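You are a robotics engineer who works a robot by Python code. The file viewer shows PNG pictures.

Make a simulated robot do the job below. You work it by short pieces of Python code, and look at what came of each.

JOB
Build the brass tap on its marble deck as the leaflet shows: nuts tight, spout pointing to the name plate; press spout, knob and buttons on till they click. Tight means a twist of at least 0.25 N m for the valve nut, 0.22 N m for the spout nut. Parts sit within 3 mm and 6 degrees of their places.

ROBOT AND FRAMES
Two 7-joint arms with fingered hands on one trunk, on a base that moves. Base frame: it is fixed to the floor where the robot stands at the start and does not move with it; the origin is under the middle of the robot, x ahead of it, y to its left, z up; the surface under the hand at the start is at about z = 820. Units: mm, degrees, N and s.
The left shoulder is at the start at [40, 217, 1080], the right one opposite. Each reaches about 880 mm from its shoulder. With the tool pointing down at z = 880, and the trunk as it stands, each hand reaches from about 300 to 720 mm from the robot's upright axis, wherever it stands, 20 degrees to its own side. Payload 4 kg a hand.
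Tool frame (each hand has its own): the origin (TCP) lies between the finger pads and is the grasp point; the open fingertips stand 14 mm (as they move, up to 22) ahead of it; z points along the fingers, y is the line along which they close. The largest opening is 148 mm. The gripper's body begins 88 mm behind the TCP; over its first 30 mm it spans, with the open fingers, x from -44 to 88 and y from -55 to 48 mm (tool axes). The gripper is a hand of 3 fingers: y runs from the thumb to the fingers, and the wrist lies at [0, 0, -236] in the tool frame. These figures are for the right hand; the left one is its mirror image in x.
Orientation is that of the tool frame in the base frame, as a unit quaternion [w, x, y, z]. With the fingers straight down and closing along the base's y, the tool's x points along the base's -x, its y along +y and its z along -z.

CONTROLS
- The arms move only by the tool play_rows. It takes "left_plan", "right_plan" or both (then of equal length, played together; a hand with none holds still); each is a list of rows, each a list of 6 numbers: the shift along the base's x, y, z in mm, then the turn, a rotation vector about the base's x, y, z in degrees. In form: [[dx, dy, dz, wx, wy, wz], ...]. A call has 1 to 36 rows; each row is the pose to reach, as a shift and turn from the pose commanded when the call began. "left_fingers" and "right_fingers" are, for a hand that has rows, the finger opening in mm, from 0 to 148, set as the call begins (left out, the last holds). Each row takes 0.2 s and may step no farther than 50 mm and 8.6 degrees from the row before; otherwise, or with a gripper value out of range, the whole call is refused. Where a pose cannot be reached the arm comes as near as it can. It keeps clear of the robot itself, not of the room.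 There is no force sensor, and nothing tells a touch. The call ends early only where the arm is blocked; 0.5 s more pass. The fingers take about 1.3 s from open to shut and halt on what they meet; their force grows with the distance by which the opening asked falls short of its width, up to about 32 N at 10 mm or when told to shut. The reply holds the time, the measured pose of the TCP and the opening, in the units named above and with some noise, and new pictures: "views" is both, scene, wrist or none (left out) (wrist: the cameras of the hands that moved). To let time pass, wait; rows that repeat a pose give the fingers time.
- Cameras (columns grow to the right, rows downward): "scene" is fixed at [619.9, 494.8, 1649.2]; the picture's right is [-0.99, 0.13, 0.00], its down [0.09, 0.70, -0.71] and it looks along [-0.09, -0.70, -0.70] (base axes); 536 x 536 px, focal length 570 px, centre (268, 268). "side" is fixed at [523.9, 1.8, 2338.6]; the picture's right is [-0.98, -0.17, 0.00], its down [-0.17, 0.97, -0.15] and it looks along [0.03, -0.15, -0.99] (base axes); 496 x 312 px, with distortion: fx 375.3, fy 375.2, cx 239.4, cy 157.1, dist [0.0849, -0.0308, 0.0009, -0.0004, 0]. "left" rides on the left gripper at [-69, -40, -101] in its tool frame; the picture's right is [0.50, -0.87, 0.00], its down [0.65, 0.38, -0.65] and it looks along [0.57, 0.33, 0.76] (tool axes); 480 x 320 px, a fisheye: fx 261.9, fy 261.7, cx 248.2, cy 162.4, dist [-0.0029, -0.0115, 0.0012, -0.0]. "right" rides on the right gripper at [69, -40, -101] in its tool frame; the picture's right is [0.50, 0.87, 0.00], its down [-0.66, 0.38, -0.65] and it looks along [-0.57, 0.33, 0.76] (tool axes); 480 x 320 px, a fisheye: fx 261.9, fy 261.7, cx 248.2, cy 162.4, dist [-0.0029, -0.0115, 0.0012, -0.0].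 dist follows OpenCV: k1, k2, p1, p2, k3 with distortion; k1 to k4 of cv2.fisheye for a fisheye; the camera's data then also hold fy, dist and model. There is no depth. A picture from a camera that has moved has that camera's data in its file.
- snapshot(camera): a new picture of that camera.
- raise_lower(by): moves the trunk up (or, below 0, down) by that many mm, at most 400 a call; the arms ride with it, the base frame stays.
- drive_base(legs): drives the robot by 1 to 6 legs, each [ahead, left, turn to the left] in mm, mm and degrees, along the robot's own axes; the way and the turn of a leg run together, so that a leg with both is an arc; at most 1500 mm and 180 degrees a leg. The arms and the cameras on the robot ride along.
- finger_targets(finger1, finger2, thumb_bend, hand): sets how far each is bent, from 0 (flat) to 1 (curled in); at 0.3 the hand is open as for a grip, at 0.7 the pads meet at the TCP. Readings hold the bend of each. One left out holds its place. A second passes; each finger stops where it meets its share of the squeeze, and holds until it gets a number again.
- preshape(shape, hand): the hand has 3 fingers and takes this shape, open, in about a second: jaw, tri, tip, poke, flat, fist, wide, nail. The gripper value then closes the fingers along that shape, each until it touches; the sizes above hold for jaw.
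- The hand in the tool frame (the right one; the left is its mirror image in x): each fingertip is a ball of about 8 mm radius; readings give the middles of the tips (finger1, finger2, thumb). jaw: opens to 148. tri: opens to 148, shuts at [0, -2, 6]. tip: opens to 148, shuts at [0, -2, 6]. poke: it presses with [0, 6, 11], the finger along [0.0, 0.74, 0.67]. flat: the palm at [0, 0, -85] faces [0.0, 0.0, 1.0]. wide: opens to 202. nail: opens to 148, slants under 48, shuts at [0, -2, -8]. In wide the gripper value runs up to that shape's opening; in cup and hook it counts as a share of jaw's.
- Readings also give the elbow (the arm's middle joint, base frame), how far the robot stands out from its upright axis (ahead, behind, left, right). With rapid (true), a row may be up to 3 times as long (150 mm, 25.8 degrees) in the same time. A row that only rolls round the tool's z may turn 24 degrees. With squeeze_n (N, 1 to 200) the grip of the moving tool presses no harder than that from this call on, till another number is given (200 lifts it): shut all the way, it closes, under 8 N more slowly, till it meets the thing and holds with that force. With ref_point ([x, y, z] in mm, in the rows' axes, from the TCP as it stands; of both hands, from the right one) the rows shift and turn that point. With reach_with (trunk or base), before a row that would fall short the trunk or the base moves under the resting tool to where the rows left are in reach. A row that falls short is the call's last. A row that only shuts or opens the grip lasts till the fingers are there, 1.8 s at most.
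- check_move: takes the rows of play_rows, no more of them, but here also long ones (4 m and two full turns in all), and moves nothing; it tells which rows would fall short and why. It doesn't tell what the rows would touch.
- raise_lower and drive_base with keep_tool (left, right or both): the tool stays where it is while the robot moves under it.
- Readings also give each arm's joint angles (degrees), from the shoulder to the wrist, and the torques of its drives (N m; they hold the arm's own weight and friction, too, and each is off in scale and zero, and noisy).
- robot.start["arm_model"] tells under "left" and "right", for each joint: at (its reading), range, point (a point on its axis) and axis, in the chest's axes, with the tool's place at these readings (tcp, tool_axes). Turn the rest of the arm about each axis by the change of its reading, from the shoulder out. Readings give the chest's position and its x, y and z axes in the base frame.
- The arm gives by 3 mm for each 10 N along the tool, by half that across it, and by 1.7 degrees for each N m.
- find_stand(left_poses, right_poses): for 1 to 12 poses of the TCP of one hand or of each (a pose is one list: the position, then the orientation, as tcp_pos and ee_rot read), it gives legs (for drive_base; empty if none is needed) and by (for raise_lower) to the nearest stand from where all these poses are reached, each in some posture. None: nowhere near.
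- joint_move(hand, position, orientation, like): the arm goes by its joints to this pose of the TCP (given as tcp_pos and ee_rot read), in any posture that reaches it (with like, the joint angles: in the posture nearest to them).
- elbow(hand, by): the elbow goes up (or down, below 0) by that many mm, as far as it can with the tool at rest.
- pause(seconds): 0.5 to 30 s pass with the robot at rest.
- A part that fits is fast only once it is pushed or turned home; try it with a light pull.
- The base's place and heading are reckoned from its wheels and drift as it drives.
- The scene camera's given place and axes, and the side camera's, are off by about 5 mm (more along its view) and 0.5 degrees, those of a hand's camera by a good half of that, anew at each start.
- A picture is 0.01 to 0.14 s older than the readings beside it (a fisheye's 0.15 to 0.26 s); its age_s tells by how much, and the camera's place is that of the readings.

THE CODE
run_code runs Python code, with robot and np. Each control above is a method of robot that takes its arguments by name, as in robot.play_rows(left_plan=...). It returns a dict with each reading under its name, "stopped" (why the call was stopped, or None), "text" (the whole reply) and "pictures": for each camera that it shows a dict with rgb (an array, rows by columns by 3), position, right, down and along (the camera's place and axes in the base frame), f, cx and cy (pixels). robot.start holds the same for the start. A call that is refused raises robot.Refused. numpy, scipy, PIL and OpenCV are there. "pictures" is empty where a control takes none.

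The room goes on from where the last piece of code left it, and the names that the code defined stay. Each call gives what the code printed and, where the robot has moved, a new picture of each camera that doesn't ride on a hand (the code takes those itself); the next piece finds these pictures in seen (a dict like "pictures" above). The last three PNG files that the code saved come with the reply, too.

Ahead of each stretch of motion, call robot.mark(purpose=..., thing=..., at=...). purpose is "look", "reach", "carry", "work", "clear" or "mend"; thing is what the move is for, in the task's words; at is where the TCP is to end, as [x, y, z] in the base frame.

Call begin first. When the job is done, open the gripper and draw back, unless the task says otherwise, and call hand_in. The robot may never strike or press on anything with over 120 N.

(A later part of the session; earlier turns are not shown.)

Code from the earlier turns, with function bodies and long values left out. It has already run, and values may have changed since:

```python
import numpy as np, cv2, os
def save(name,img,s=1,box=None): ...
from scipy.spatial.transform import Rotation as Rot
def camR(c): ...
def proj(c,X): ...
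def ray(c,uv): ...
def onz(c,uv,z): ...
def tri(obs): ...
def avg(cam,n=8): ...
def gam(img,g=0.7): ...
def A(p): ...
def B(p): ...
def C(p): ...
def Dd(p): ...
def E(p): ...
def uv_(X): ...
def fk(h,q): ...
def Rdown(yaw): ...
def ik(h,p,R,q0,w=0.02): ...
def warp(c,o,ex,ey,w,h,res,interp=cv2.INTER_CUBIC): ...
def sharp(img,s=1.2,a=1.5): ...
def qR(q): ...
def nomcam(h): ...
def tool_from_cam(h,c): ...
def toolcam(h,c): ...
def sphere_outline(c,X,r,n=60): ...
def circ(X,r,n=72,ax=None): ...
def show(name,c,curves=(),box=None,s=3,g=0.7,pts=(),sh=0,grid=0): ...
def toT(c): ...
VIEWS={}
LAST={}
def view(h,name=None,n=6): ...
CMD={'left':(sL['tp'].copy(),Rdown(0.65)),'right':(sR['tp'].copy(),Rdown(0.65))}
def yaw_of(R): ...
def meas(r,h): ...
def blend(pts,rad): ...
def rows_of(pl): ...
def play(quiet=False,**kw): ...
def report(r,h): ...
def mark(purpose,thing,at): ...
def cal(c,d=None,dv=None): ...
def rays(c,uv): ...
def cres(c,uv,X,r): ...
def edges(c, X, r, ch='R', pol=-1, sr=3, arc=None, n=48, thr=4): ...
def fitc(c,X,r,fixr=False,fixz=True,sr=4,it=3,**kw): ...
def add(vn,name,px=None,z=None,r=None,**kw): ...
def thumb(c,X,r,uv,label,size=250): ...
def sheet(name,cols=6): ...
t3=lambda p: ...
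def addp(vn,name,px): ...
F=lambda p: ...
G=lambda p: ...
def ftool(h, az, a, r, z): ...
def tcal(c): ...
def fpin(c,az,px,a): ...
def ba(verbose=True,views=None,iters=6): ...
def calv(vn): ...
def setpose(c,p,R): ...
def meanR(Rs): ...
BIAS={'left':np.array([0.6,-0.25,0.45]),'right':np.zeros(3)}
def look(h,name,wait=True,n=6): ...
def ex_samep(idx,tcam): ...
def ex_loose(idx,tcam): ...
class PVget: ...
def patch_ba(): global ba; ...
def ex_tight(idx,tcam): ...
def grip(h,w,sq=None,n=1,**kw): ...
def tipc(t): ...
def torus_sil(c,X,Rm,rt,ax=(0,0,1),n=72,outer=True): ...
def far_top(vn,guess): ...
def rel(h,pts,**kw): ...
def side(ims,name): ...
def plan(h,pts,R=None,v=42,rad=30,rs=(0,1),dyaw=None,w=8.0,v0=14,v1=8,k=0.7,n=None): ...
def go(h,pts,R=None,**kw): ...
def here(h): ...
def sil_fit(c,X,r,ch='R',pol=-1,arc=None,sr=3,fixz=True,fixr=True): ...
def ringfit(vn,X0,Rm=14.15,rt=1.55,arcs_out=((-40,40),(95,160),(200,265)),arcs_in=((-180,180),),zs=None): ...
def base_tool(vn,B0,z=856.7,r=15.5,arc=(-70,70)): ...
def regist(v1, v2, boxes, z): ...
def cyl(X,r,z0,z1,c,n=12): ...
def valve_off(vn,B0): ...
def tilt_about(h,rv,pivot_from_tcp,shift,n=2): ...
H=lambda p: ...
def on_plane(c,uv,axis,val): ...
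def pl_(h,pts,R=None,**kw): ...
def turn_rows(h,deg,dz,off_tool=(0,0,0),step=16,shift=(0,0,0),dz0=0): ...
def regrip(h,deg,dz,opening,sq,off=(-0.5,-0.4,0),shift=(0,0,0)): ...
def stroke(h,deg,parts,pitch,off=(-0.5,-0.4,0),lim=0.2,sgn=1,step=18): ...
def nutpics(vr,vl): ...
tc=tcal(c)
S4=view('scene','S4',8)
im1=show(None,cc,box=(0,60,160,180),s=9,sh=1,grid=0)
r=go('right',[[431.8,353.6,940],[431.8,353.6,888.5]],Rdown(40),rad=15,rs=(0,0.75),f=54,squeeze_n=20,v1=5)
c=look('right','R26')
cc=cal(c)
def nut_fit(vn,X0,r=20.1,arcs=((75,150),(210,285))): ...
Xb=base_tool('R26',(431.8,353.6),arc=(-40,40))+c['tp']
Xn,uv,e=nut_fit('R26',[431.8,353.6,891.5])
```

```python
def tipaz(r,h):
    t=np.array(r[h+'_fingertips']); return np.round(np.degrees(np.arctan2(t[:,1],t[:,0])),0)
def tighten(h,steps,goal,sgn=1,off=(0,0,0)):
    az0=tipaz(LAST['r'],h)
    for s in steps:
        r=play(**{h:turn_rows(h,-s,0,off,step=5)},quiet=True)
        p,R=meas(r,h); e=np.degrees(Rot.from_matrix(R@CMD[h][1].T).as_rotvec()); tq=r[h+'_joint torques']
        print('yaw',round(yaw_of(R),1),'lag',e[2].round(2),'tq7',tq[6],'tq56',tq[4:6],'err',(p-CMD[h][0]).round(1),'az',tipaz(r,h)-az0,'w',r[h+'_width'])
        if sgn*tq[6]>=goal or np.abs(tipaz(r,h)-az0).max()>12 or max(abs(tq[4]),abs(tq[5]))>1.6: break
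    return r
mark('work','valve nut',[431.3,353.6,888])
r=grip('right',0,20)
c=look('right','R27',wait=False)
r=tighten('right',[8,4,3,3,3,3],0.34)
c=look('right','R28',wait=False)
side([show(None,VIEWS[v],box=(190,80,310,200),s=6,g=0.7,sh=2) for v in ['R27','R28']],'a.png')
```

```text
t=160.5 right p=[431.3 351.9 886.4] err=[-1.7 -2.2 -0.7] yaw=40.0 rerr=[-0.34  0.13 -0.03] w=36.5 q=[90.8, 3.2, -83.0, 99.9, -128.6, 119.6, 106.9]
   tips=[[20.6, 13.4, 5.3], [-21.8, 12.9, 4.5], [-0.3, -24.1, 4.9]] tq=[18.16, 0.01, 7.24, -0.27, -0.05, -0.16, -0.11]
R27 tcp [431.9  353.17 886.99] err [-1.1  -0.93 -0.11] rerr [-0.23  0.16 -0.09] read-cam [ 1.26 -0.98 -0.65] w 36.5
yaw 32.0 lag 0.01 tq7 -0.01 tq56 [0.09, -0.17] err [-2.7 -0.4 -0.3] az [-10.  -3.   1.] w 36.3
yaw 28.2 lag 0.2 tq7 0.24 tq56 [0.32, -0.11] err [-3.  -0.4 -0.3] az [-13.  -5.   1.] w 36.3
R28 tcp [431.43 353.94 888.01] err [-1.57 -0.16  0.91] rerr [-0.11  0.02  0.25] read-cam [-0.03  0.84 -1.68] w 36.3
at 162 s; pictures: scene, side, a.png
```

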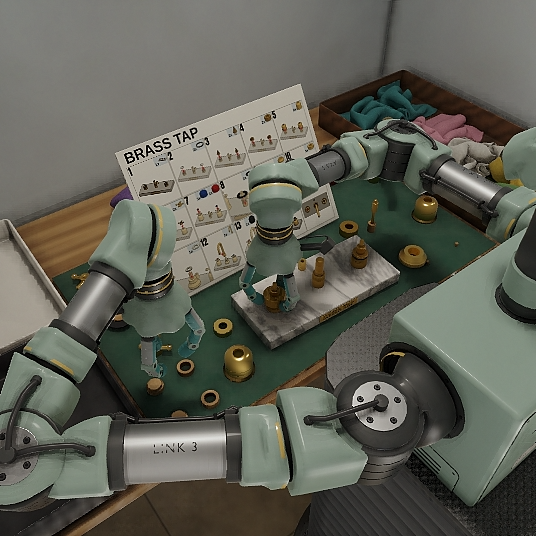

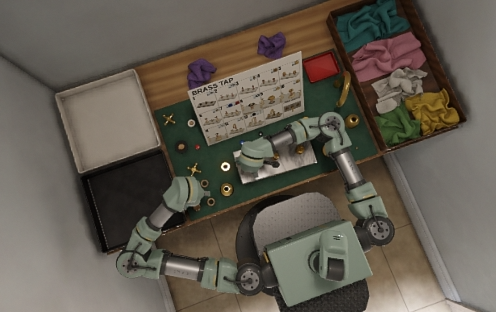

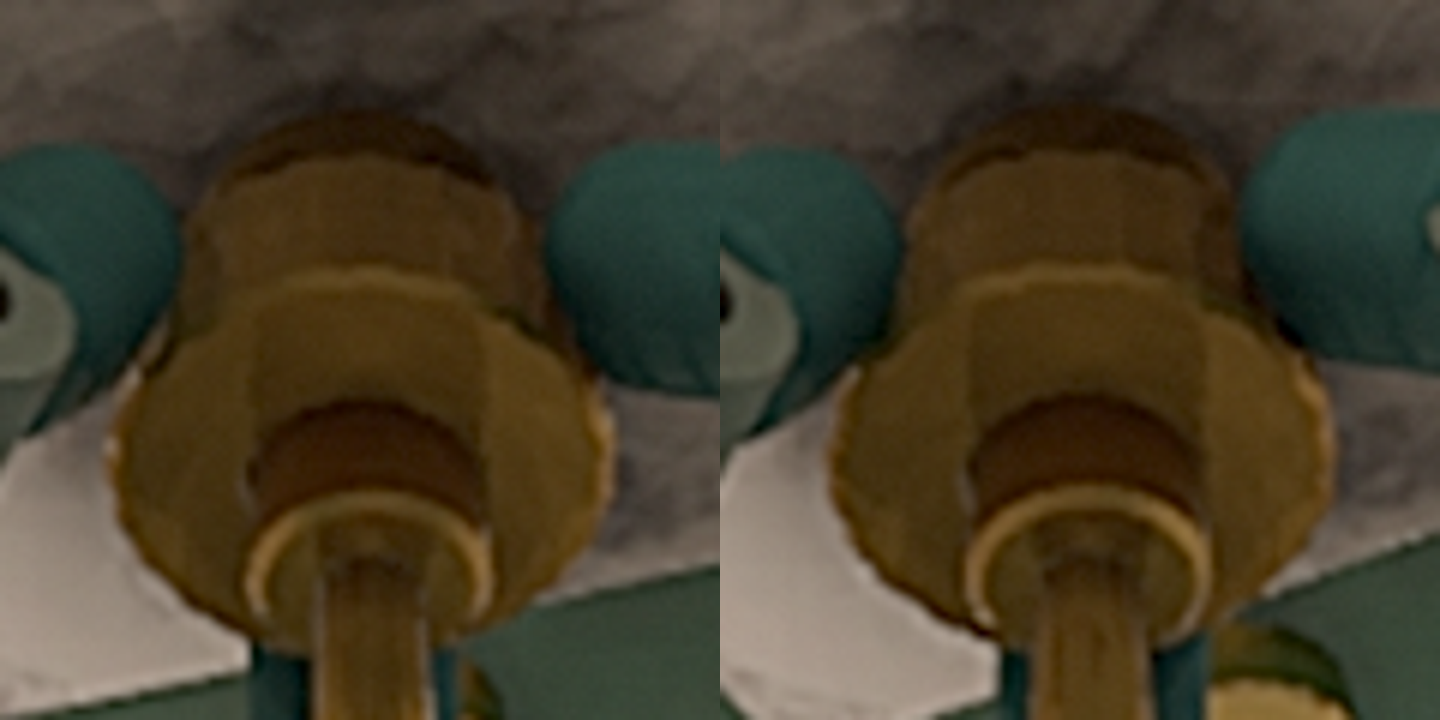

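```python
r=tighten('right',[2.5,2.5,2.5],0.33)
print(r['right_fingertips'])
c=look('right','R29',wait=False)
side([show(None,VIEWS[v],box=(190,80,310,200),s=6,g=0.7,sh=2) for v in ['R28','R29']],'a.png')
```

```text
yaw 26.2 lag 0.67 tq7 0.31 tq56 [0.09, -0.12] err [-3.  -0.4 -0.2] az [3. 0. 0.] w 36.6
yaw 23.8 lag 0.78 tq7 0.41 tq56 [0.01, -0.12] err [-2.9 -0.3 -0.1] az [6. 3. 0.] w 36.8
[[23.2, 11.1, 4.9], [-20.1, 12.9, 5.3], [-0.1, -24.6, 6.0]]
R29 tcp [431.79 354.01 887.31] err [-1.21 -0.09  0.21] rerr [-0.13  0.08  0.75] read-cam [-0.4   0.79 -0.18] w 36.8
at 163 s; pictures: scene, side, a.png
```

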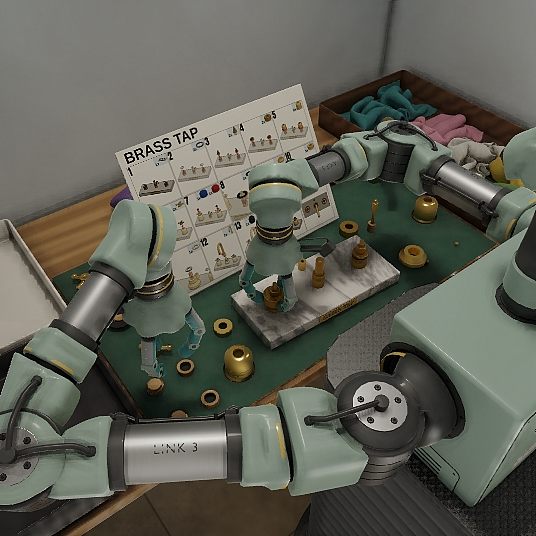

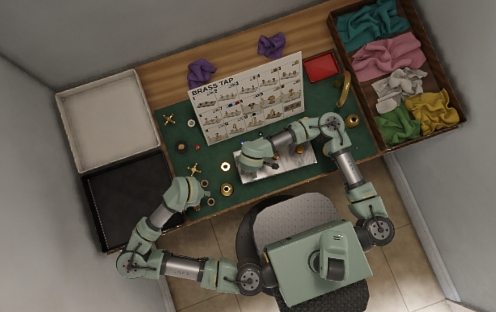

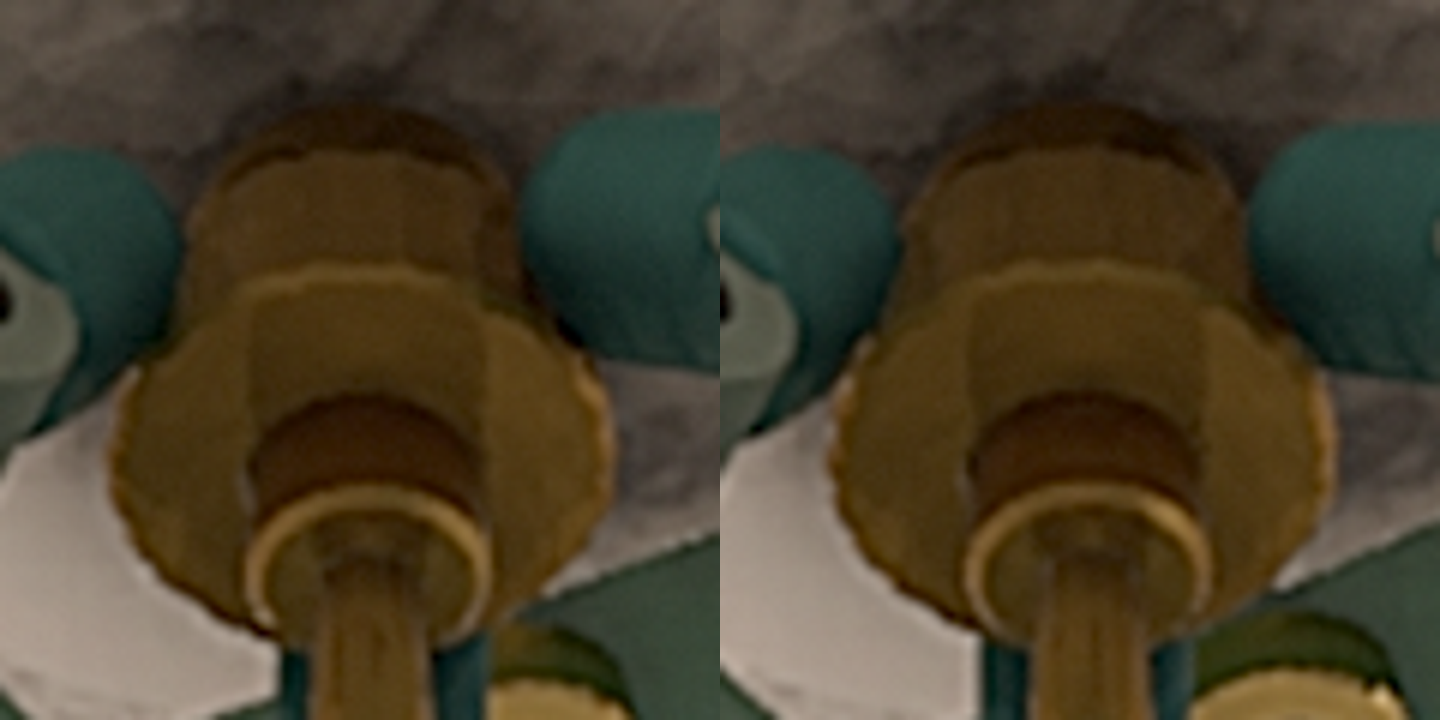

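```python
s=view('scene','S5',n=8)
show('a.png',s,s=2,g=0.8)
c=cal(s)
uv=proj(c,[480,130,850]); print(uv)
show('b.png',c,box=(uv[0]-70,uv[1]-60,uv[0]+70,uv[1]+60),s=7,g=0.8,sh=0.8)
l=view('left'); r_=view('right')
side([show(None,l,s=2),show(None,r_,s=2)],'c.png')
print(list(VIEWS.keys()))
```

```text
[345.69  245.942]
['L1', 'R1', 'S1', 'S0', 'L2', 'L3', 'R2', 'L4', 'L5', 'L6', 'S2', 'L7', 'L8', 'L9', 'L10', 'L11', 'L12', 'L13', 'L14', 'L15', 'R3', 'L16', 'R4', 'L17', 'L18', 'L19', 'R5', 'L20', 'L21', 'L22', 'R6', 'L23', 'R7', 'L24', 'R8', 'L25', 'R9', 'L26', 'R10', 'L27', 'L28', 'R11', 'L29', 'R12', 'L30', 'R13', 'R14', 'L31', 'R15', 'L32', 'R16', 'L33', 'R17', 'L34', 'R18', 'L35', 'R19', 'L36', 'R20', 'L37', 'R21', 'L38', 'R22', 'L39', 'R23', 'L40', 'R24', 'L41', 'S3', 'R25', 'S4', 'R26', 'R27', 'R28', 'R29', 'S5']
at 163 s; pictures: a.png, b.png, c.png
```

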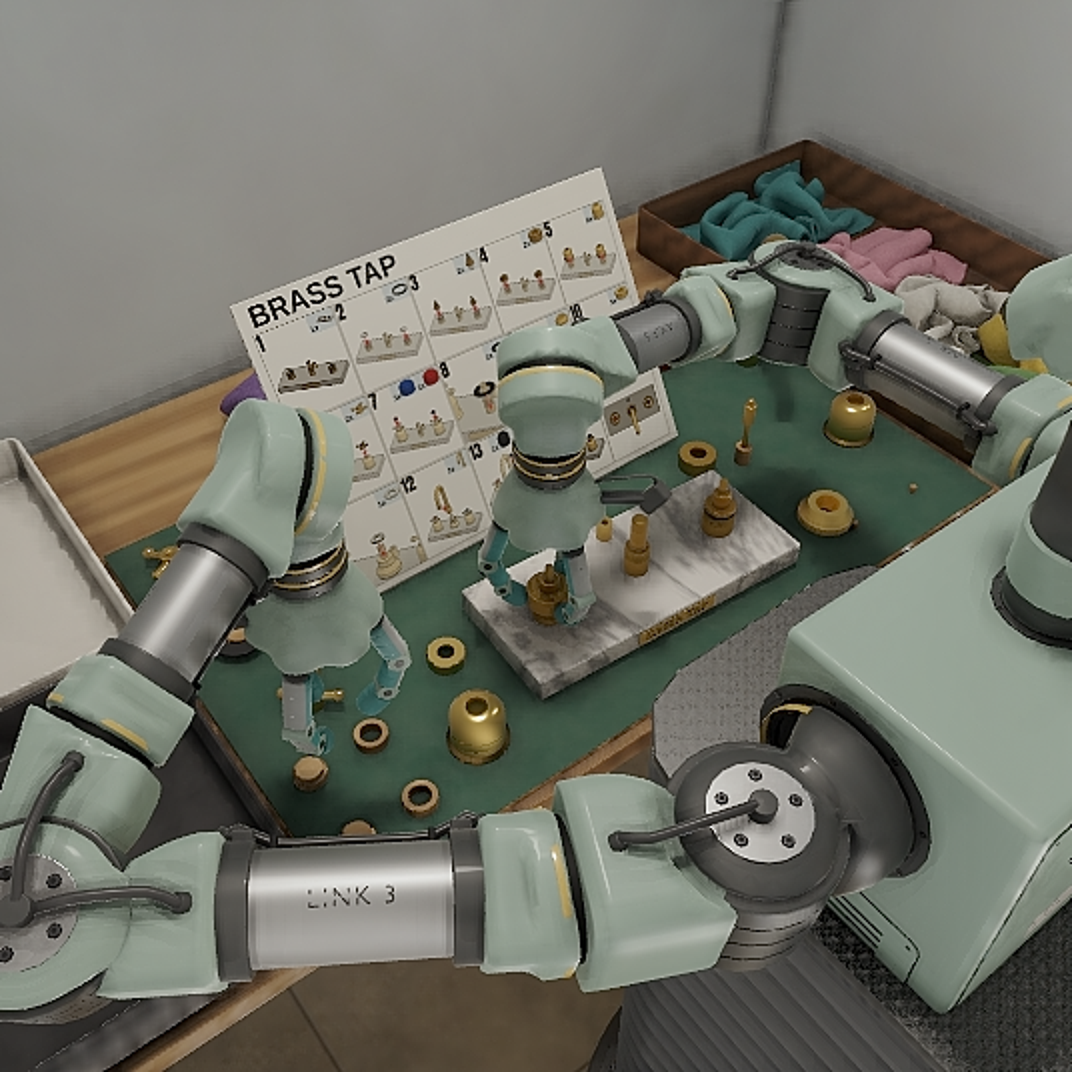

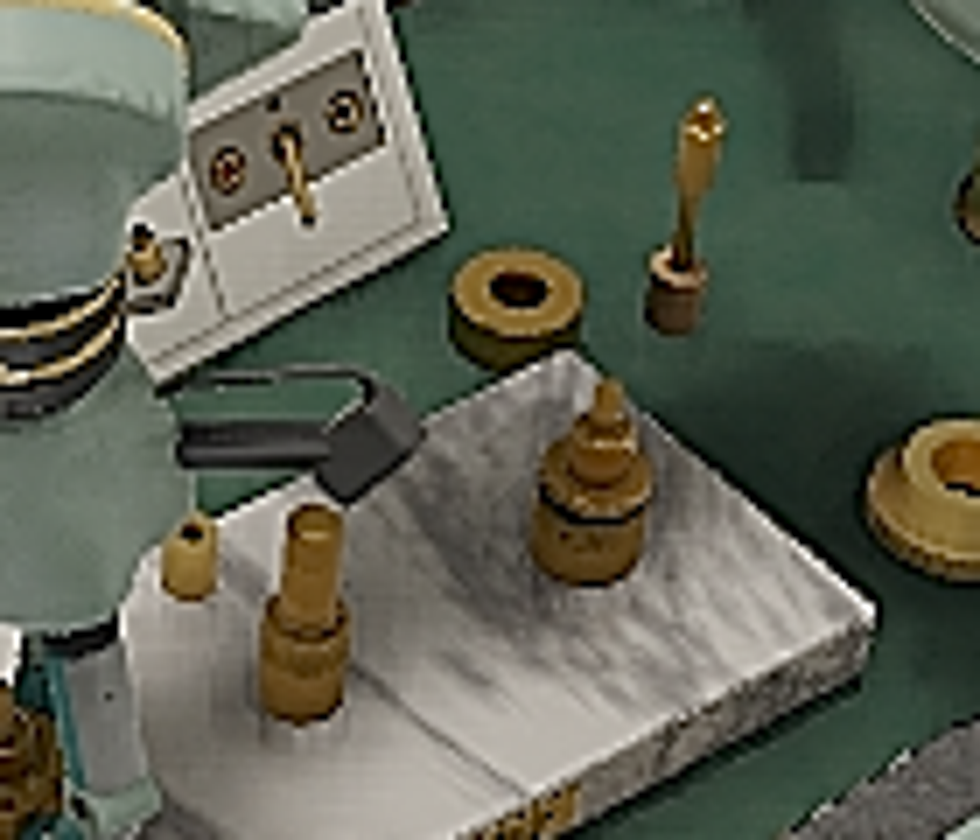

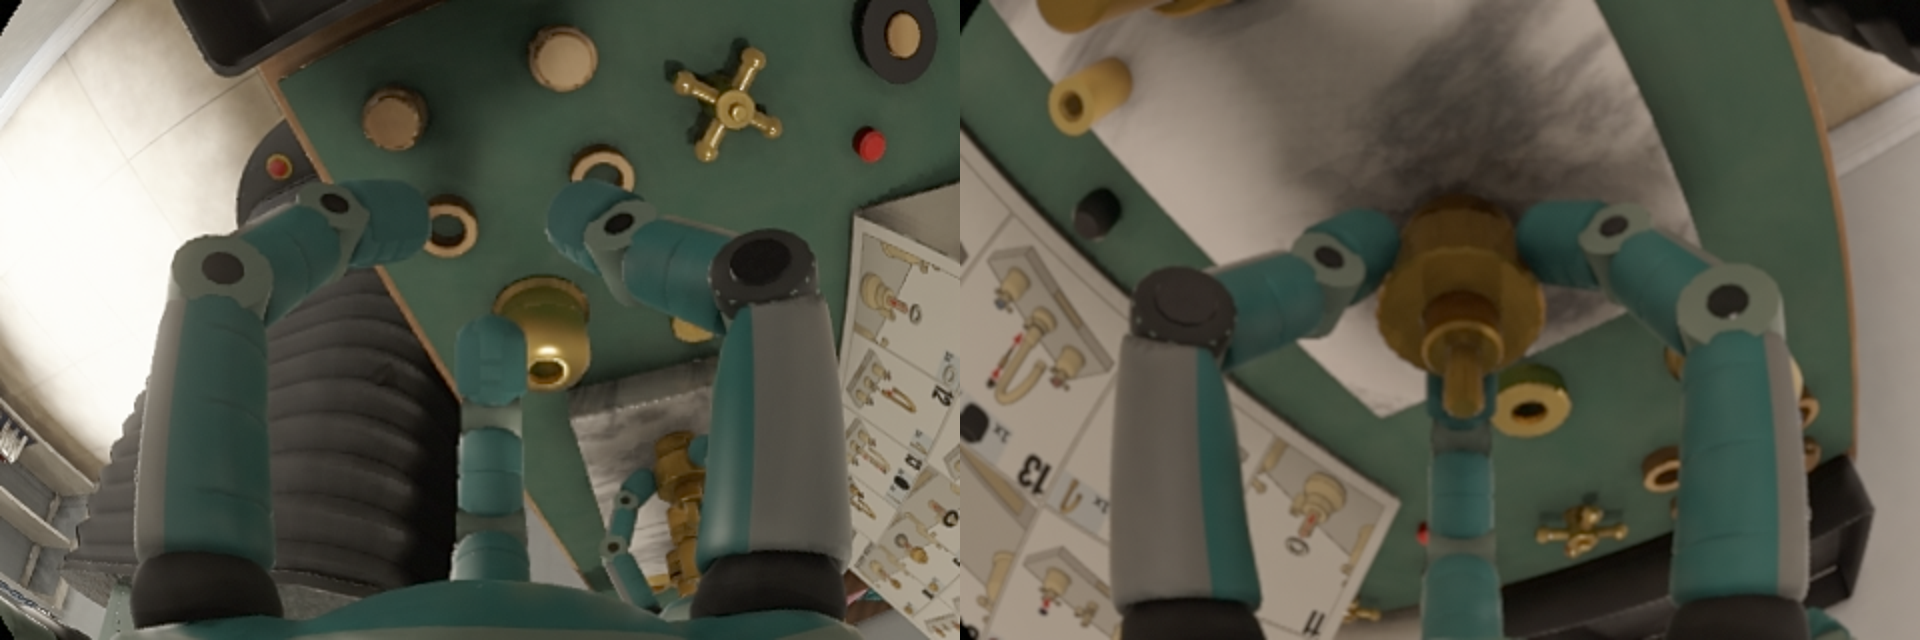

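```python
c=cal('S5')
X,r,uv,e=fitc(c,[524.5,79.6,846.2],20,ch='RB',sr=3,arc=(80,280)); print(X,r,len(uv),e)
X2,r2,uv2,e2=fitc(c,[420.6,150.6,856.7],15.5,ch='RB',sr=3,arc=(-75,75),fixr=True); print(X2,r2,len(uv2),e2)
uv=proj(c,[480,130,850])
show('b.png',c,curves=[circ(X,r),circ(X2,15.5),circ([X2[0],X2[1],888],15.3),circ([X2[0],X2[1],918],4),circ([498.6,36,914],3)],box=(uv[0]-50,uv[1]-45,uv[0]+50,uv[1]+40),s=10,g=0.8,sh=0.8)
def chk(h,pts_yaws):
    p0,R0=CMD[h]; y0=yaw_of(R0); rows=[]
    for p,dy in pts_yaws: rows.append((np.array(p,float)-BIAS[h]-p0,np.array([0,0,np.radians(dy)])))
    r=robot.check_move(**{h+'_plan':rows_of(rows)}); print(r['text'])
for yw in (280,290):
    d=yw-23
    chk('right',[([432,354,955],0),([450,260,960],d*0.33),([470,170,960],d*0.66),([510,85,950],d),([524.5,79.6,845.3],d)])
for yw in (270,290,310):
    d=yw-23
    chk('right',[([432,354,955],0),([450,260,960],d*0.33),([440,170,960],d*0.66),([420.6,150.6,950],d),([420.6,150.6,890],d)])
```

```text
[524.683  79.289 846.2  ] 19.495445882639558 27 0.0631452445101529
[422.661 148.389 856.7  ] 15.5 21 0.13595648627581433
every row is in reach
right fingertips at the last pose, as now bent (base frame): [[353.0, -408.0, 840.0], [321.0, -437.0, 840.0], [312.0, -395.0, 840.0]]
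every row is in reach
right fingertips at the last pose, as now bent (base frame): [[352.0, -404.0, 840.0], [325.0, -438.0, 840.0], [309.0, -398.0, 840.0]]
every row is in reach
right fingertips at the last pose, as now bent (base frame): [[364.0, -287.0, 884.0], [327.0, -310.0, 884.0], [326.0, -268.0, 884.0]]
every row is in reach
right fingertips at the last pose, as now bent (base frame): [[362.0, -279.0, 884.0], [335.0, -313.0, 884.0], [319.0, -273.0, 884.0]]
every row is in reach
right fingertips at the last pose, as now bent (base frame): [[357.0, -271.0, 884.0], [344.0, -313.0, 884.0], [315.0, -281.0, 884.0]]
at 163 s; pictures: scene, side, b.png
```

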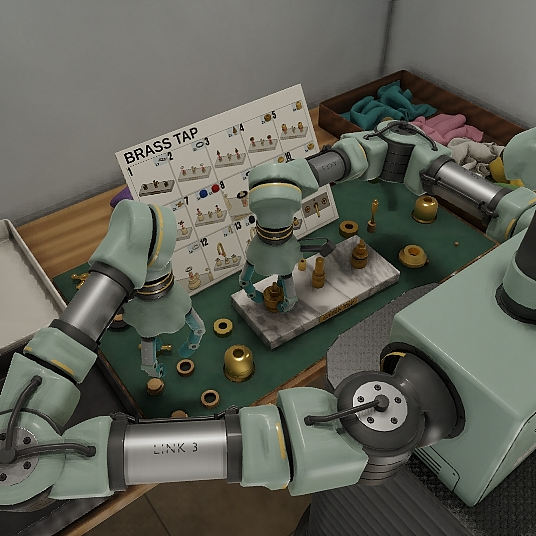

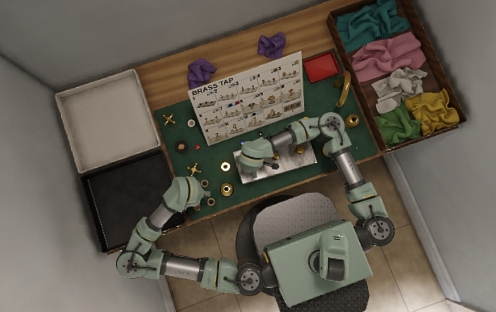

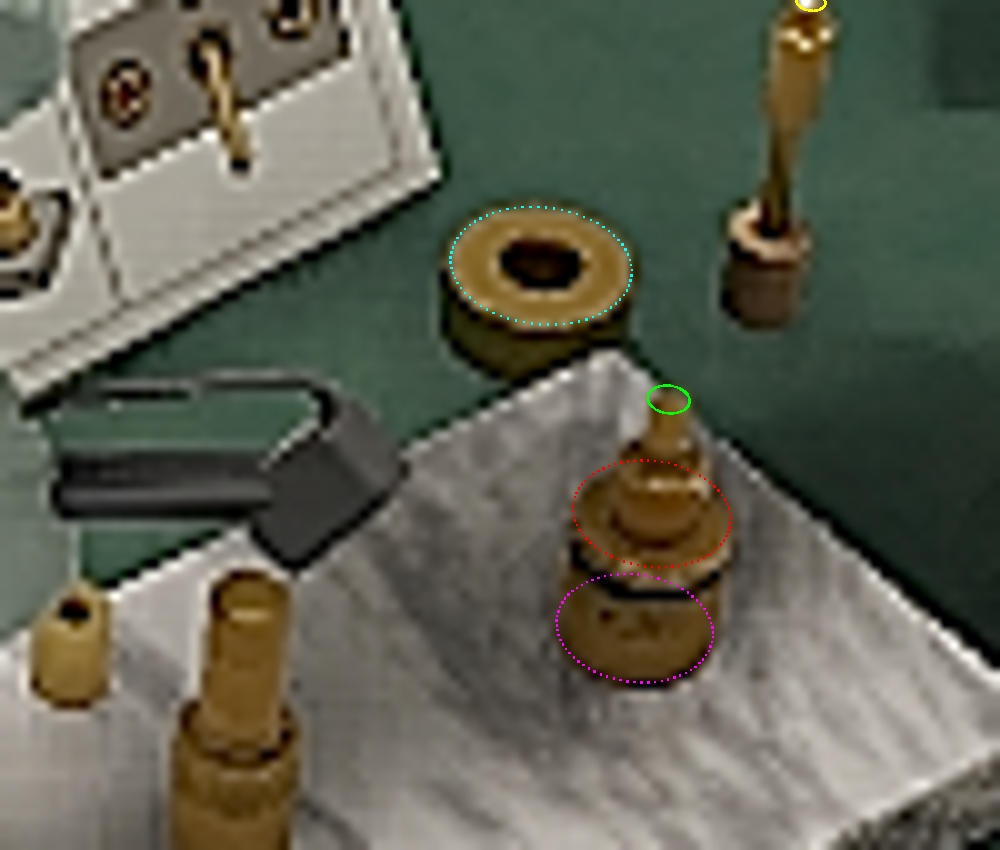

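```python
NB=np.array([524.6,79.4,846.2])
mark('clear','left valve nut',[432,354,955])
p=here('right')
pl=[(np.zeros(3),np.zeros(3))]*2+pl_('right',[[p[0],p[1],950]],v=30,v0=10,v1=25)
r=play(right=pl,right_fingers=54)
mark('reach','second valve nut',[NB[0],NB[1],845.3])
r=go('right',[[p[0]+4,p[1]-25,962],[505,130,965],[NB[0],NB[1],960],[NB[0],NB[1],892]],dyaw=280-23,rs=(0.02,0.8),w=17,v=45,v0=25,rad=35,rapid=True)
c=look('right','R30')
show('a.png',cal(c),curves=[circ(NB,20),circ(NB,9.3)],s=2)
```

```text
t=165.9 right p=[431.2 353.9 948.1] err=[-1.8 -0.2 -0.5] yaw=22.9 rerr=[-0.31  0.18 -0.09] w=53.4 q=[96.4, 2.3, -78.2, 97.1, -126.8, 126.4, 119.3]
   tips=[[29.6, 17.0, 5.7], [-29.5, 17.5, 5.7], [0.0, -35.0, 6.8]] tq=[18.22, 0.24, 6.4, -1.49, 0.11, 0.11, -0.13]
t=170.2 right p=[524.4  77.8 892.3] err=[-1.4 -2.1  1.7] yaw=-80.0 rerr=[0.06 0.34 0.02] w=53.5 q=[109.4, 38.8, -110.8, 101.8, -105.1, 94.6, -158.7]
   tips=[[29.6, 17.0, 5.7], [-29.5, 17.5, 5.7], [0.0, -35.0, 6.8]] tq=[17.0, -2.2, 6.3, -1.76, -0.04, -0.06, 0.01]
R30 tcp [525.51  78.1  892.54] err [-0.29 -1.8   1.94] rerr [ 0.02  0.29 -0.09] read-cam [0.65 1.22 0.09] w 53.5
at 171 s; pictures: scene, side, a.png
```

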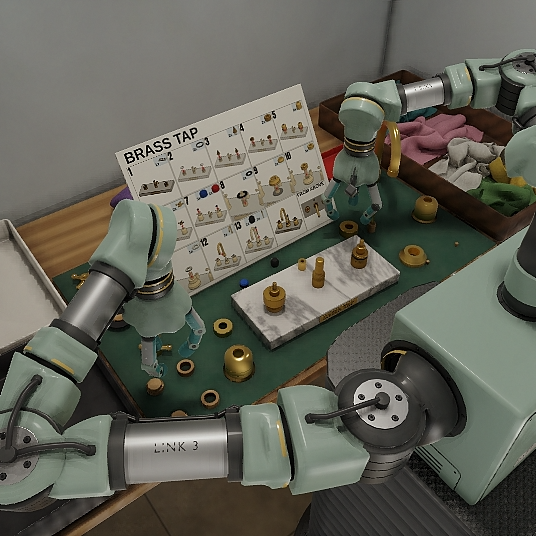

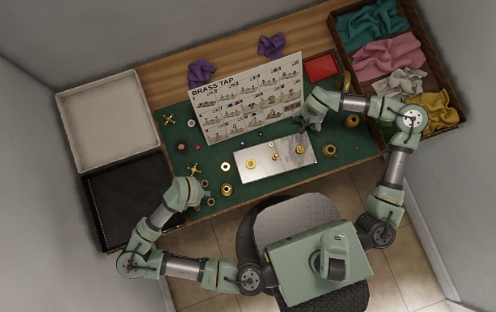

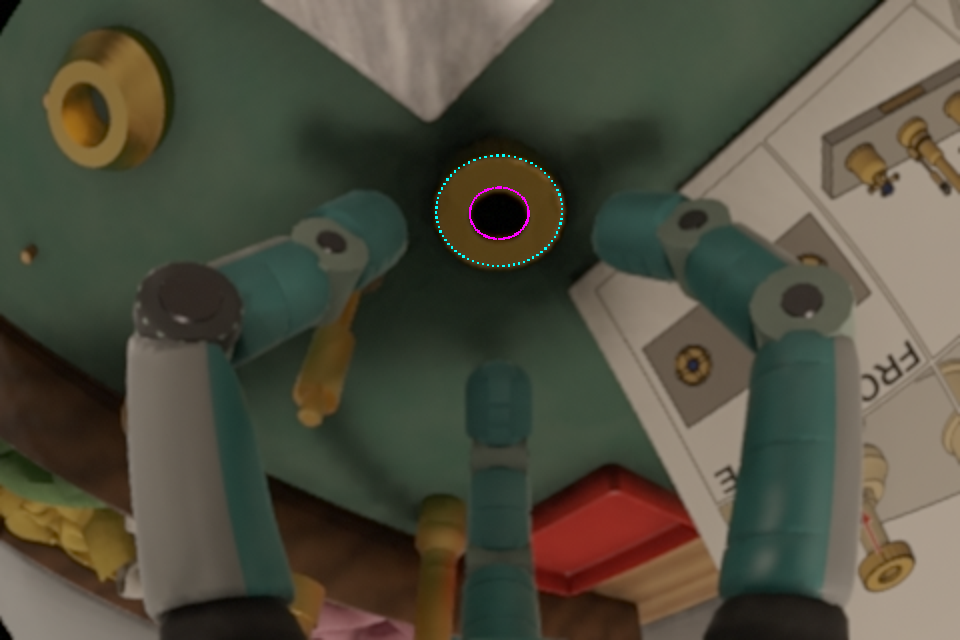

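```python
c=cal('R30'); s=cal('S5')
X,r,uv,e=fitc(c,NB,20,ch='RB',sr=4,arc=(70,290)); print(X,r,len(uv),e)
Xh,rh,uv,e=fitc(c,NB,9.3,ch='R',pol=1,sr=4); print(Xh,rh,len(uv),e)
print('deck corner',onz(c,(430/2,122/2),856.7))
print('leaflet corner',onz(c,(570/2,291/2),834))
print('rod top',tri([(c,(312/2,417/2)),(s,(345.69-50+81.2,245.94-45+0.8))]))
print('tcp',c['tp'] if 'tp' in c else None, VIEWS['R30']['tp'])
show('a.png',c,curves=[circ(X,r),circ(Xh,rh)],box=(130,40,330,220),s=5,sh=0.7)
```

```text
[525.068  79.111 846.2  ] 20.514806280267358 29 0.17937115346418106
[525.356  78.376 846.2  ] 9.134186239715987 42 0.16619059311621218
deck corner [488.066  93.635 856.7  ]
leaflet corner [570.711  66.751 834.   ]
rod top (array([502.199,  28.168, 906.431]), [array([ 0.44, -3.73]), array([ 0.25, -0.94])])
tcp [525.508  78.099 892.543] [525.508  78.099 892.543]
at 171 s; pictures: a.png
```

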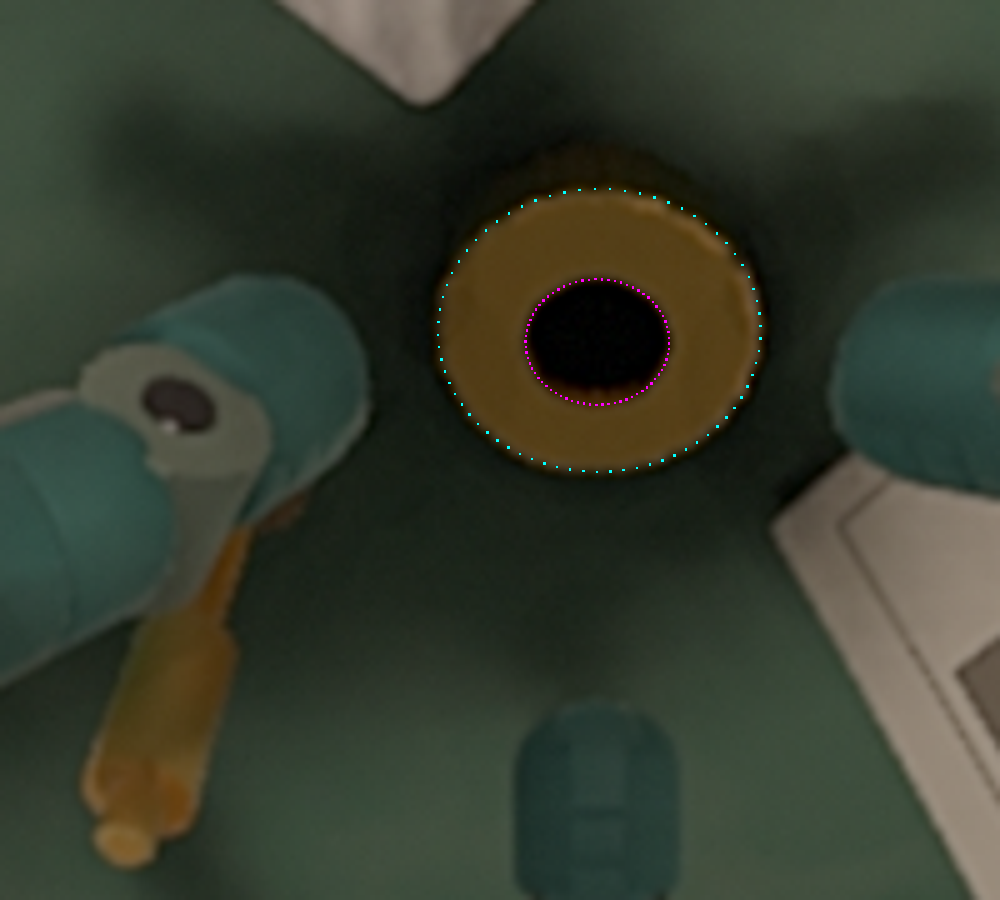

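```python
tp=VIEWS['R30']['tp']
d=np.array([525.2,78.8,845.3])-tp
r=rel('right',[d],v=22,v0=12,v1=5)
r=grip('right',0,16)
c=look('right','R31',wait=False)
print(tipc(r['right_fingertips']))
show('a.png',cal(c),curves=[circ([525.2,78.8,846.2],20.3)],s=2)
```

```text
t=172.0 right p=[523.1  79.1 844.3] err=[-2.4 -1.5  0.9] yaw=-80.0 rerr=[0.06 0.34 0.02] w=53.5 q=[104.2, 38.8, -111.7, 102.6, -108.1, 89.8, -155.2]
   tips=[[29.6, 17.0, 5.7], [-29.5, 17.5, 5.7], [0.0, -35.0, 6.8]] tq=[17.3, -0.68, 6.19, -1.32, -0.03, -0.07, -0.03]
t=173.2 right p=[523.7  78.7 844.3] err=[-1.8 -1.9  0.9] yaw=-80.0 rerr=[0.06 0.34 0.02] w=37.3 q=[104.2, 38.8, -111.7, 102.5, -108.1, 89.8, -155.2]
   tips=[[23.1, 13.6, 4.7], [-20.8, 11.5, 5.3], [0.1, -25.6, 5.7]] tq=[17.39, -1.43, 6.35, -1.41, 0.08, -0.03, -0.07]
R31 tcp [524.75  78.9  844.63] err [-0.74 -1.7   1.28] rerr [ 0.05  0.31 -0.08] read-cam [ 0.55  0.86 -0.22] w 37.3
(array([ 1.761, -0.227,  5.233]), np.float64(17.427081758945107))
at 173 s; pictures: scene, side, a.png
```

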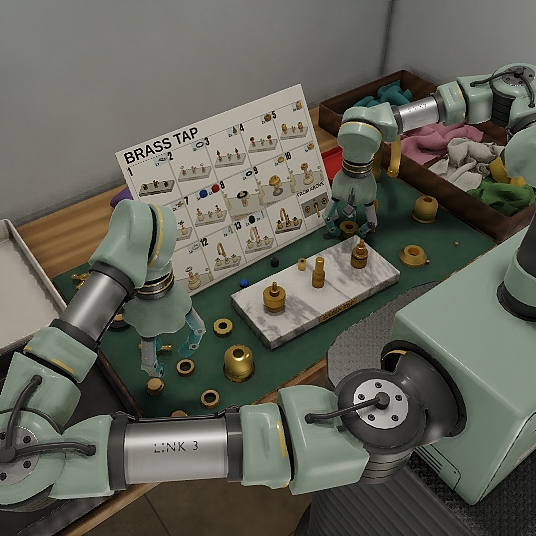

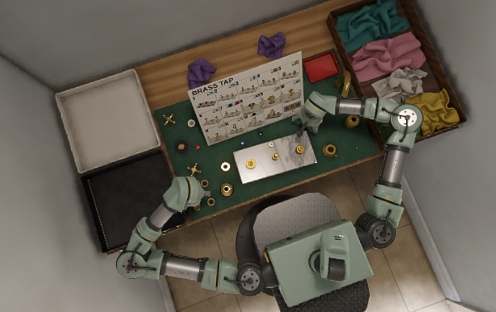

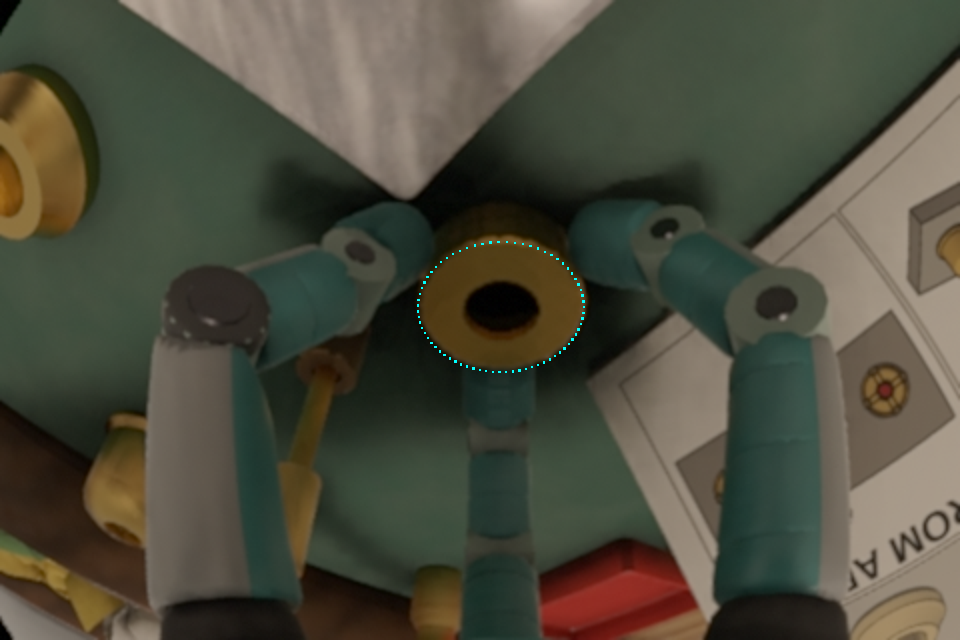

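```python
VR=np.array([421.8,149.4])
mark('carry','second valve nut',[VR[0],VR[1],896])
p=here('right')
r=go('right',[[p[0],p[1],900],[495,100,958],[VR[0]+2,VR[1],962],[VR[0],VR[1]+1,945]],dyaw=15,rs=(0.25,0.9),v=36,v0=10,v1=8,rad=25)
c=look('right','R32')
print(tipc(r['right_fingertips']))
show('a.png',cal(c),curves=[circ([*VR,856.7],15.5),circ([*VR,888],15.3)],s=2)
```

```text
t=175.5 right p=[419.1 149.8 946. ] err=[-3.9 -1.1  2.4] yaw=-65.2 rerr=[ 0.01  0.23 -0.24] w=38.1 q=[115.8, 35.0, -103.1, 121.8, -100.5, 97.2, -150.9]
   tips=[[23.1, 13.6, 4.7], [-21.2, 12.4, 4.8], [0.1, -25.6, 5.7]] tq=[15.33, -0.91, 5.75, -2.28, 0.01, -0.06, -0.05]
R32 tcp [420.59 149.68 946.25] err [-2.41 -1.22  2.65] rerr [ 0.04  0.27 -0.27] read-cam [-0.15  1.14 -0.42] w 38.1
(array([1.301, 0.043, 5.067]), np.float64(17.670897976823387))
at 176 s; pictures: scene, side, a.png
```

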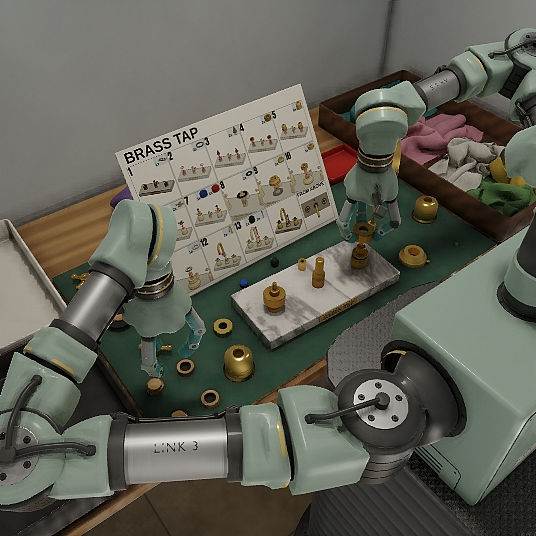

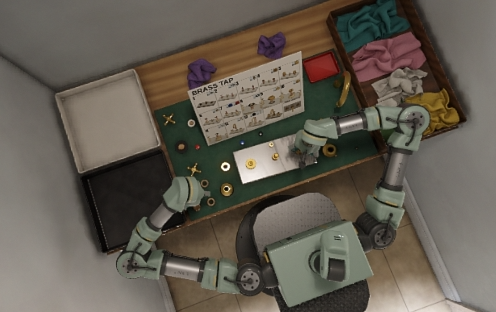

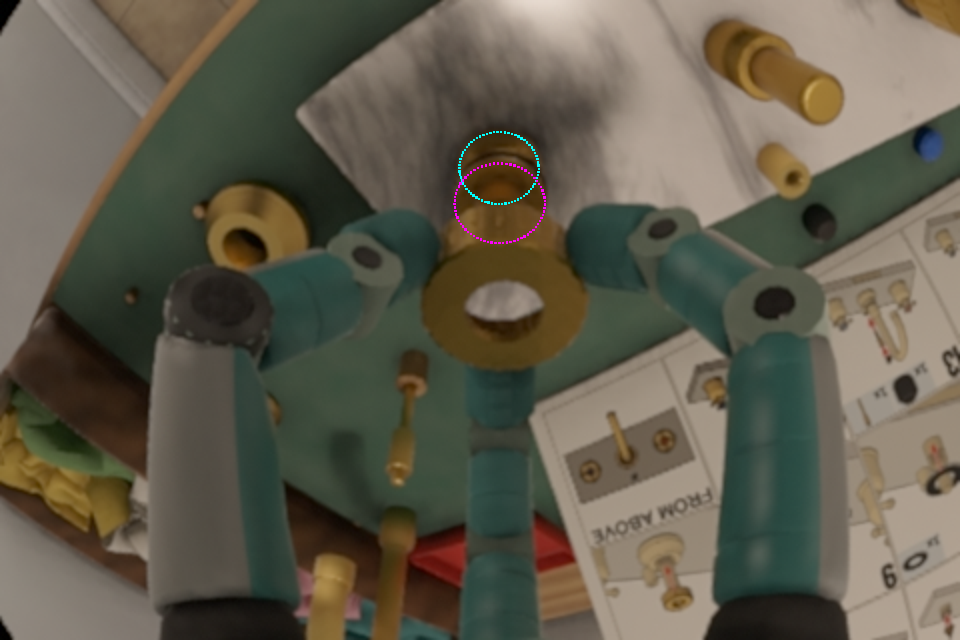

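```python
for vn in ['R31','R32']:
    c=cal(vn); tp=VIEWS[vn]['tp']
    for dz in (1.5,):
        X,r,uv,e=fitc(c,tp+[0,0,dz],20.1,ch='RB',sr=5,arc=[(75,150),(210,285)],n=96); print(vn,'outer',(X-tp).round(2),round(r,2),len(uv),round(e,2))
        X,uv,e=nut_fit(vn,tp+[0,0,dz]); print(vn,'outer fixr',(X-tp).round(2),len(uv),round(e,2))
c=cal('R32'); tp=VIEWS['R32']['tp']
Xh,rh,uvh,eh=fitc(c,tp+[0,0,1.5],9.2,ch='B',pol=-1,sr=4,arc=(-80,80),n=96); print('hole',(Xh-tp).round(2),rh,eh)
B=base_tool('R32',VR); print('base rel',B, B+tp)
show('a.png',c,curves=[circ(X,20.1),circ(B+tp,15.5),circ(Xh,rh)],box=(190,50,310,200),s=7,sh=0.7)
```

```text
R31 outer [-0.14  1.19  1.5 ] 20.33 42 0.3
R31 outer fixr [0.06 0.9  1.5 ] 40 0.36
R32 outer [0.19 1.28 1.5 ] 20.42 42 0.27
R32 outer fixr [0.59 1.01 1.5 ] 36 0.35
hole [0.97 0.73 1.5 ] 9.622654614421153 0.09976989978942762
base rel [  0.844   0.446 -89.554] [421.437 150.123 856.7  ]
at 176 s; pictures: a.png
```

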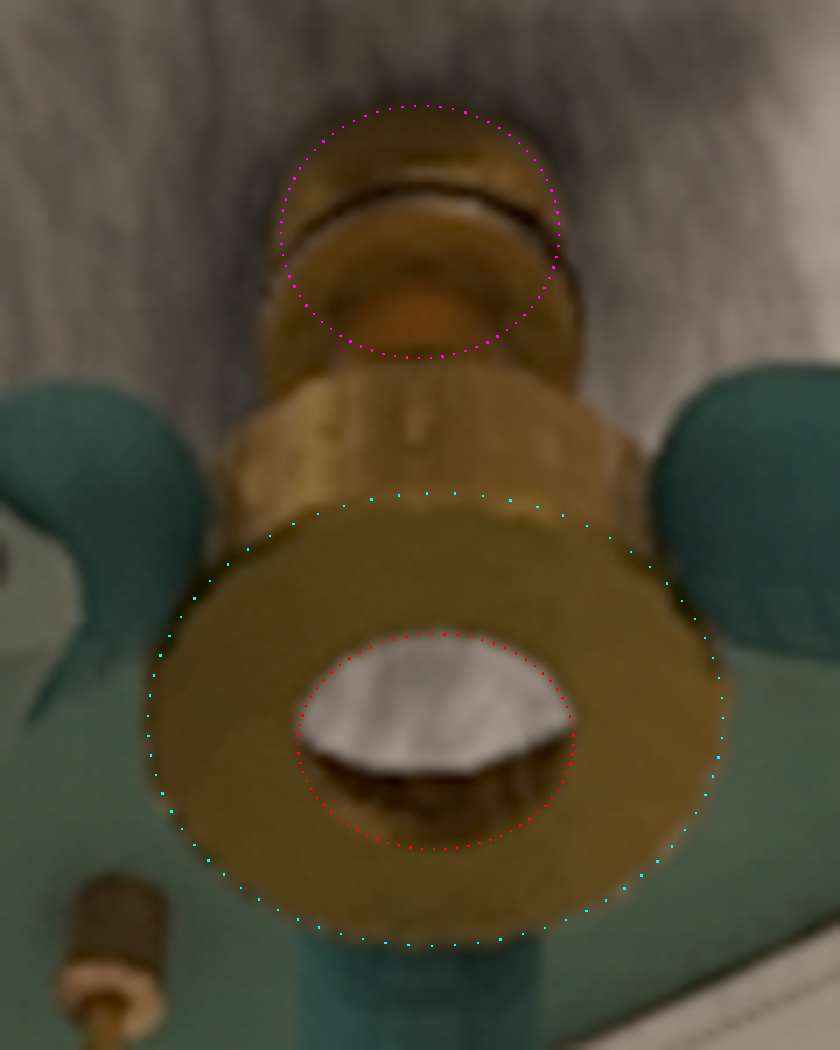

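```python
r=rel('right',[[0.3,-0.5,-35]],v=16,v0=10,v1=5)
c=look('right','R33'); tp=c['tp']; c=cal(c)
X,uv,e=nut_fit('R33',tp+[0.6,1.0,1.5]); print('nut',(X-tp).round(2),e)
B=base_tool('R33',VR); print('base rel',B, B+tp)
Xs,rs,uvs,es=fitc(c,[*(B+tp)[:2],918],4,ch='R',sr=3,fixr=True,pol=0,n=48); print('stem',(Xs-tp).round(2),len(uvs),es)
show('a.png',c,curves=[circ(X,20.1),circ(B+tp,15.5),circ([*(B+tp)[:2],918],4)],box=(190,50,310,200),s=7,sh=0.7)
```

```text
t=177.5 right p=[420.3 148.4 909.6] err=[-3. -2.  1.] yaw=-65.2 rerr=[ 0.01  0.34 -0.24] w=38.1 q=[111.8, 35.1, -105.0, 123.3, -104.4, 94.0, -147.8]
   tips=[[23.1, 13.6, 4.7], [-21.2, 12.4, 4.8], [0.1, -25.6, 5.7]] tq=[15.28, -0.95, 5.85, -2.38, 0.04, -0.06, -0.12]
R33 tcp [422.16 148.46 910.1 ] err [-1.14 -1.94  1.5 ] rerr [ 0.03  0.3  -0.29] read-cam [-0.43  0.87 -0.66] w 37.1
nut [0.29 1.   1.5 ] 0.3550964063128444
base rel [  0.014   1.135 -53.397] [422.176 149.598 856.7  ]
stem [0.5  0.91 7.9 ] 37 0.33736307798506293
at 178 s; pictures: scene, side, a.png
```

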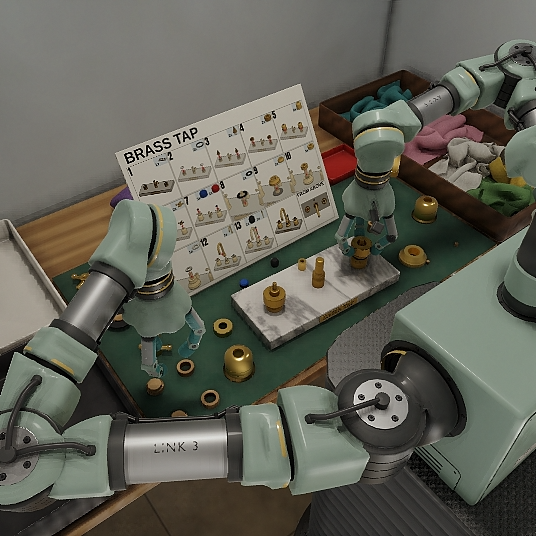

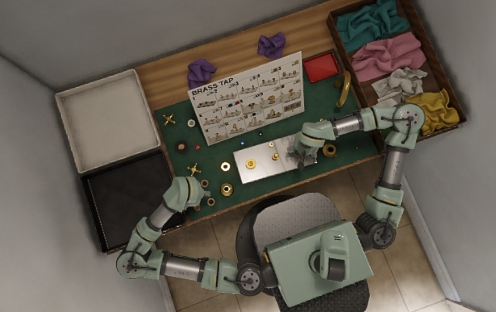

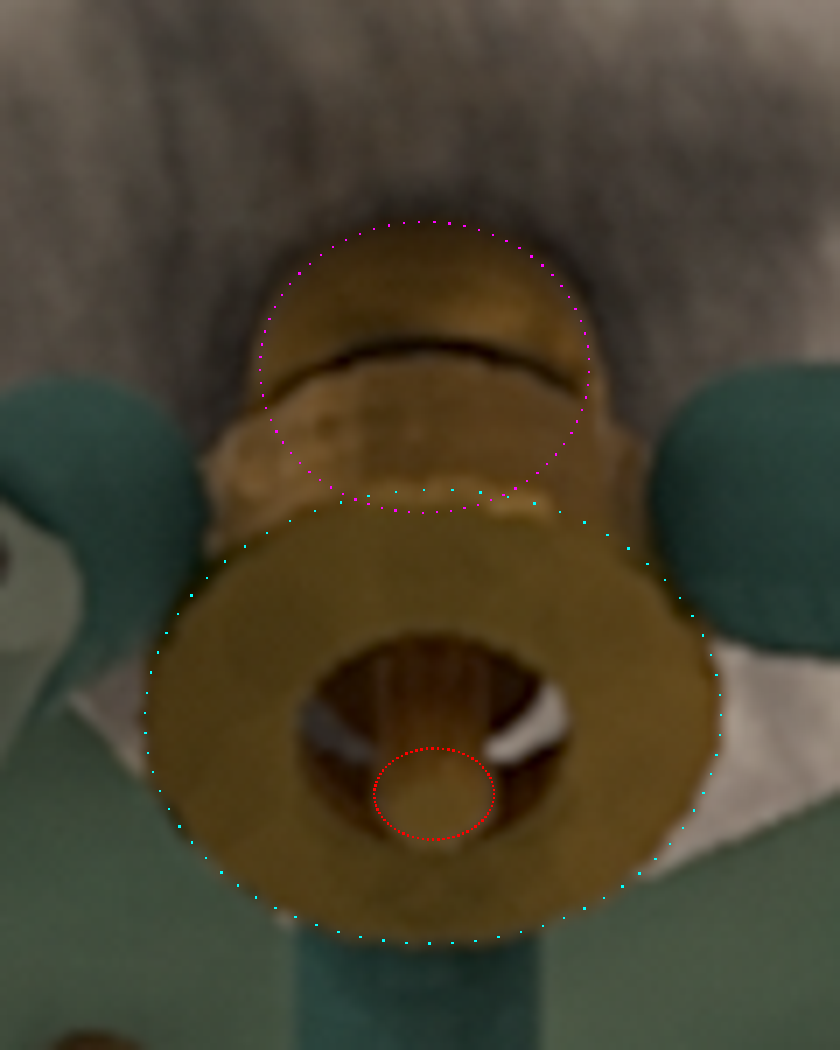

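```python
r=rel('right',[[0,0,-15.3]],v=6,v0=6,v1=3)
c=look('right','R34'); tp=c['tp']; c=cal(c)
print(LAST['r']['right_joint torques'], LAST['r']['right_fingertips'])
X,uv,e=nut_fit('R34',tp+[0.3,1.0,2]); print('nut',(X-tp).round(2),e)
B=base_tool('R34',VR); print('base rel',B, B+tp)
show('a.png',c,curves=[circ(X,20.1),circ(B+tp,15.5),circ([*(B+tp)[:2],918],4),circ([*(B+tp)[:2],903],8.8)],box=(190,60,310,210),s=7,sh=0.7)
```

```text
t=179.0 right p=[421.7 148.4 897. ] err=[-1.6 -2.   3.7] yaw=-65.2 rerr=[ 0.01  0.34 -0.24] w=37.2 q=[110.1, 35.0, -105.9, 123.6, -106.0, 92.8, -146.7]
   tips=[[23.1, 13.6, 4.7], [-21.2, 11.7, 5.7], [0.1, -25.6, 5.7]] tq=[14.66, -1.4, 5.41, -2.17, -0.18, -0.26, -0.07]
R34 tcp [421.93 148.74 896.03] err [-1.37 -1.66  2.73] rerr [ 0.01  0.29 -0.29] read-cam [1.98 0.59 1.78] w 37.2
[14.99, -1.84, 5.38, -1.85, -0.06, -0.17, -0.11] [[23.1, 13.6, 4.7], [-21.2, 11.7, 5.7], [0.1, -25.6, 5.7]]
nut [-0.48  1.35  2.  ] 0.30649490206516056
base rel [ -0.658   1.315 -39.333] [421.276 150.057 856.7  ]
at 179 s; pictures: scene, side, a.png
```

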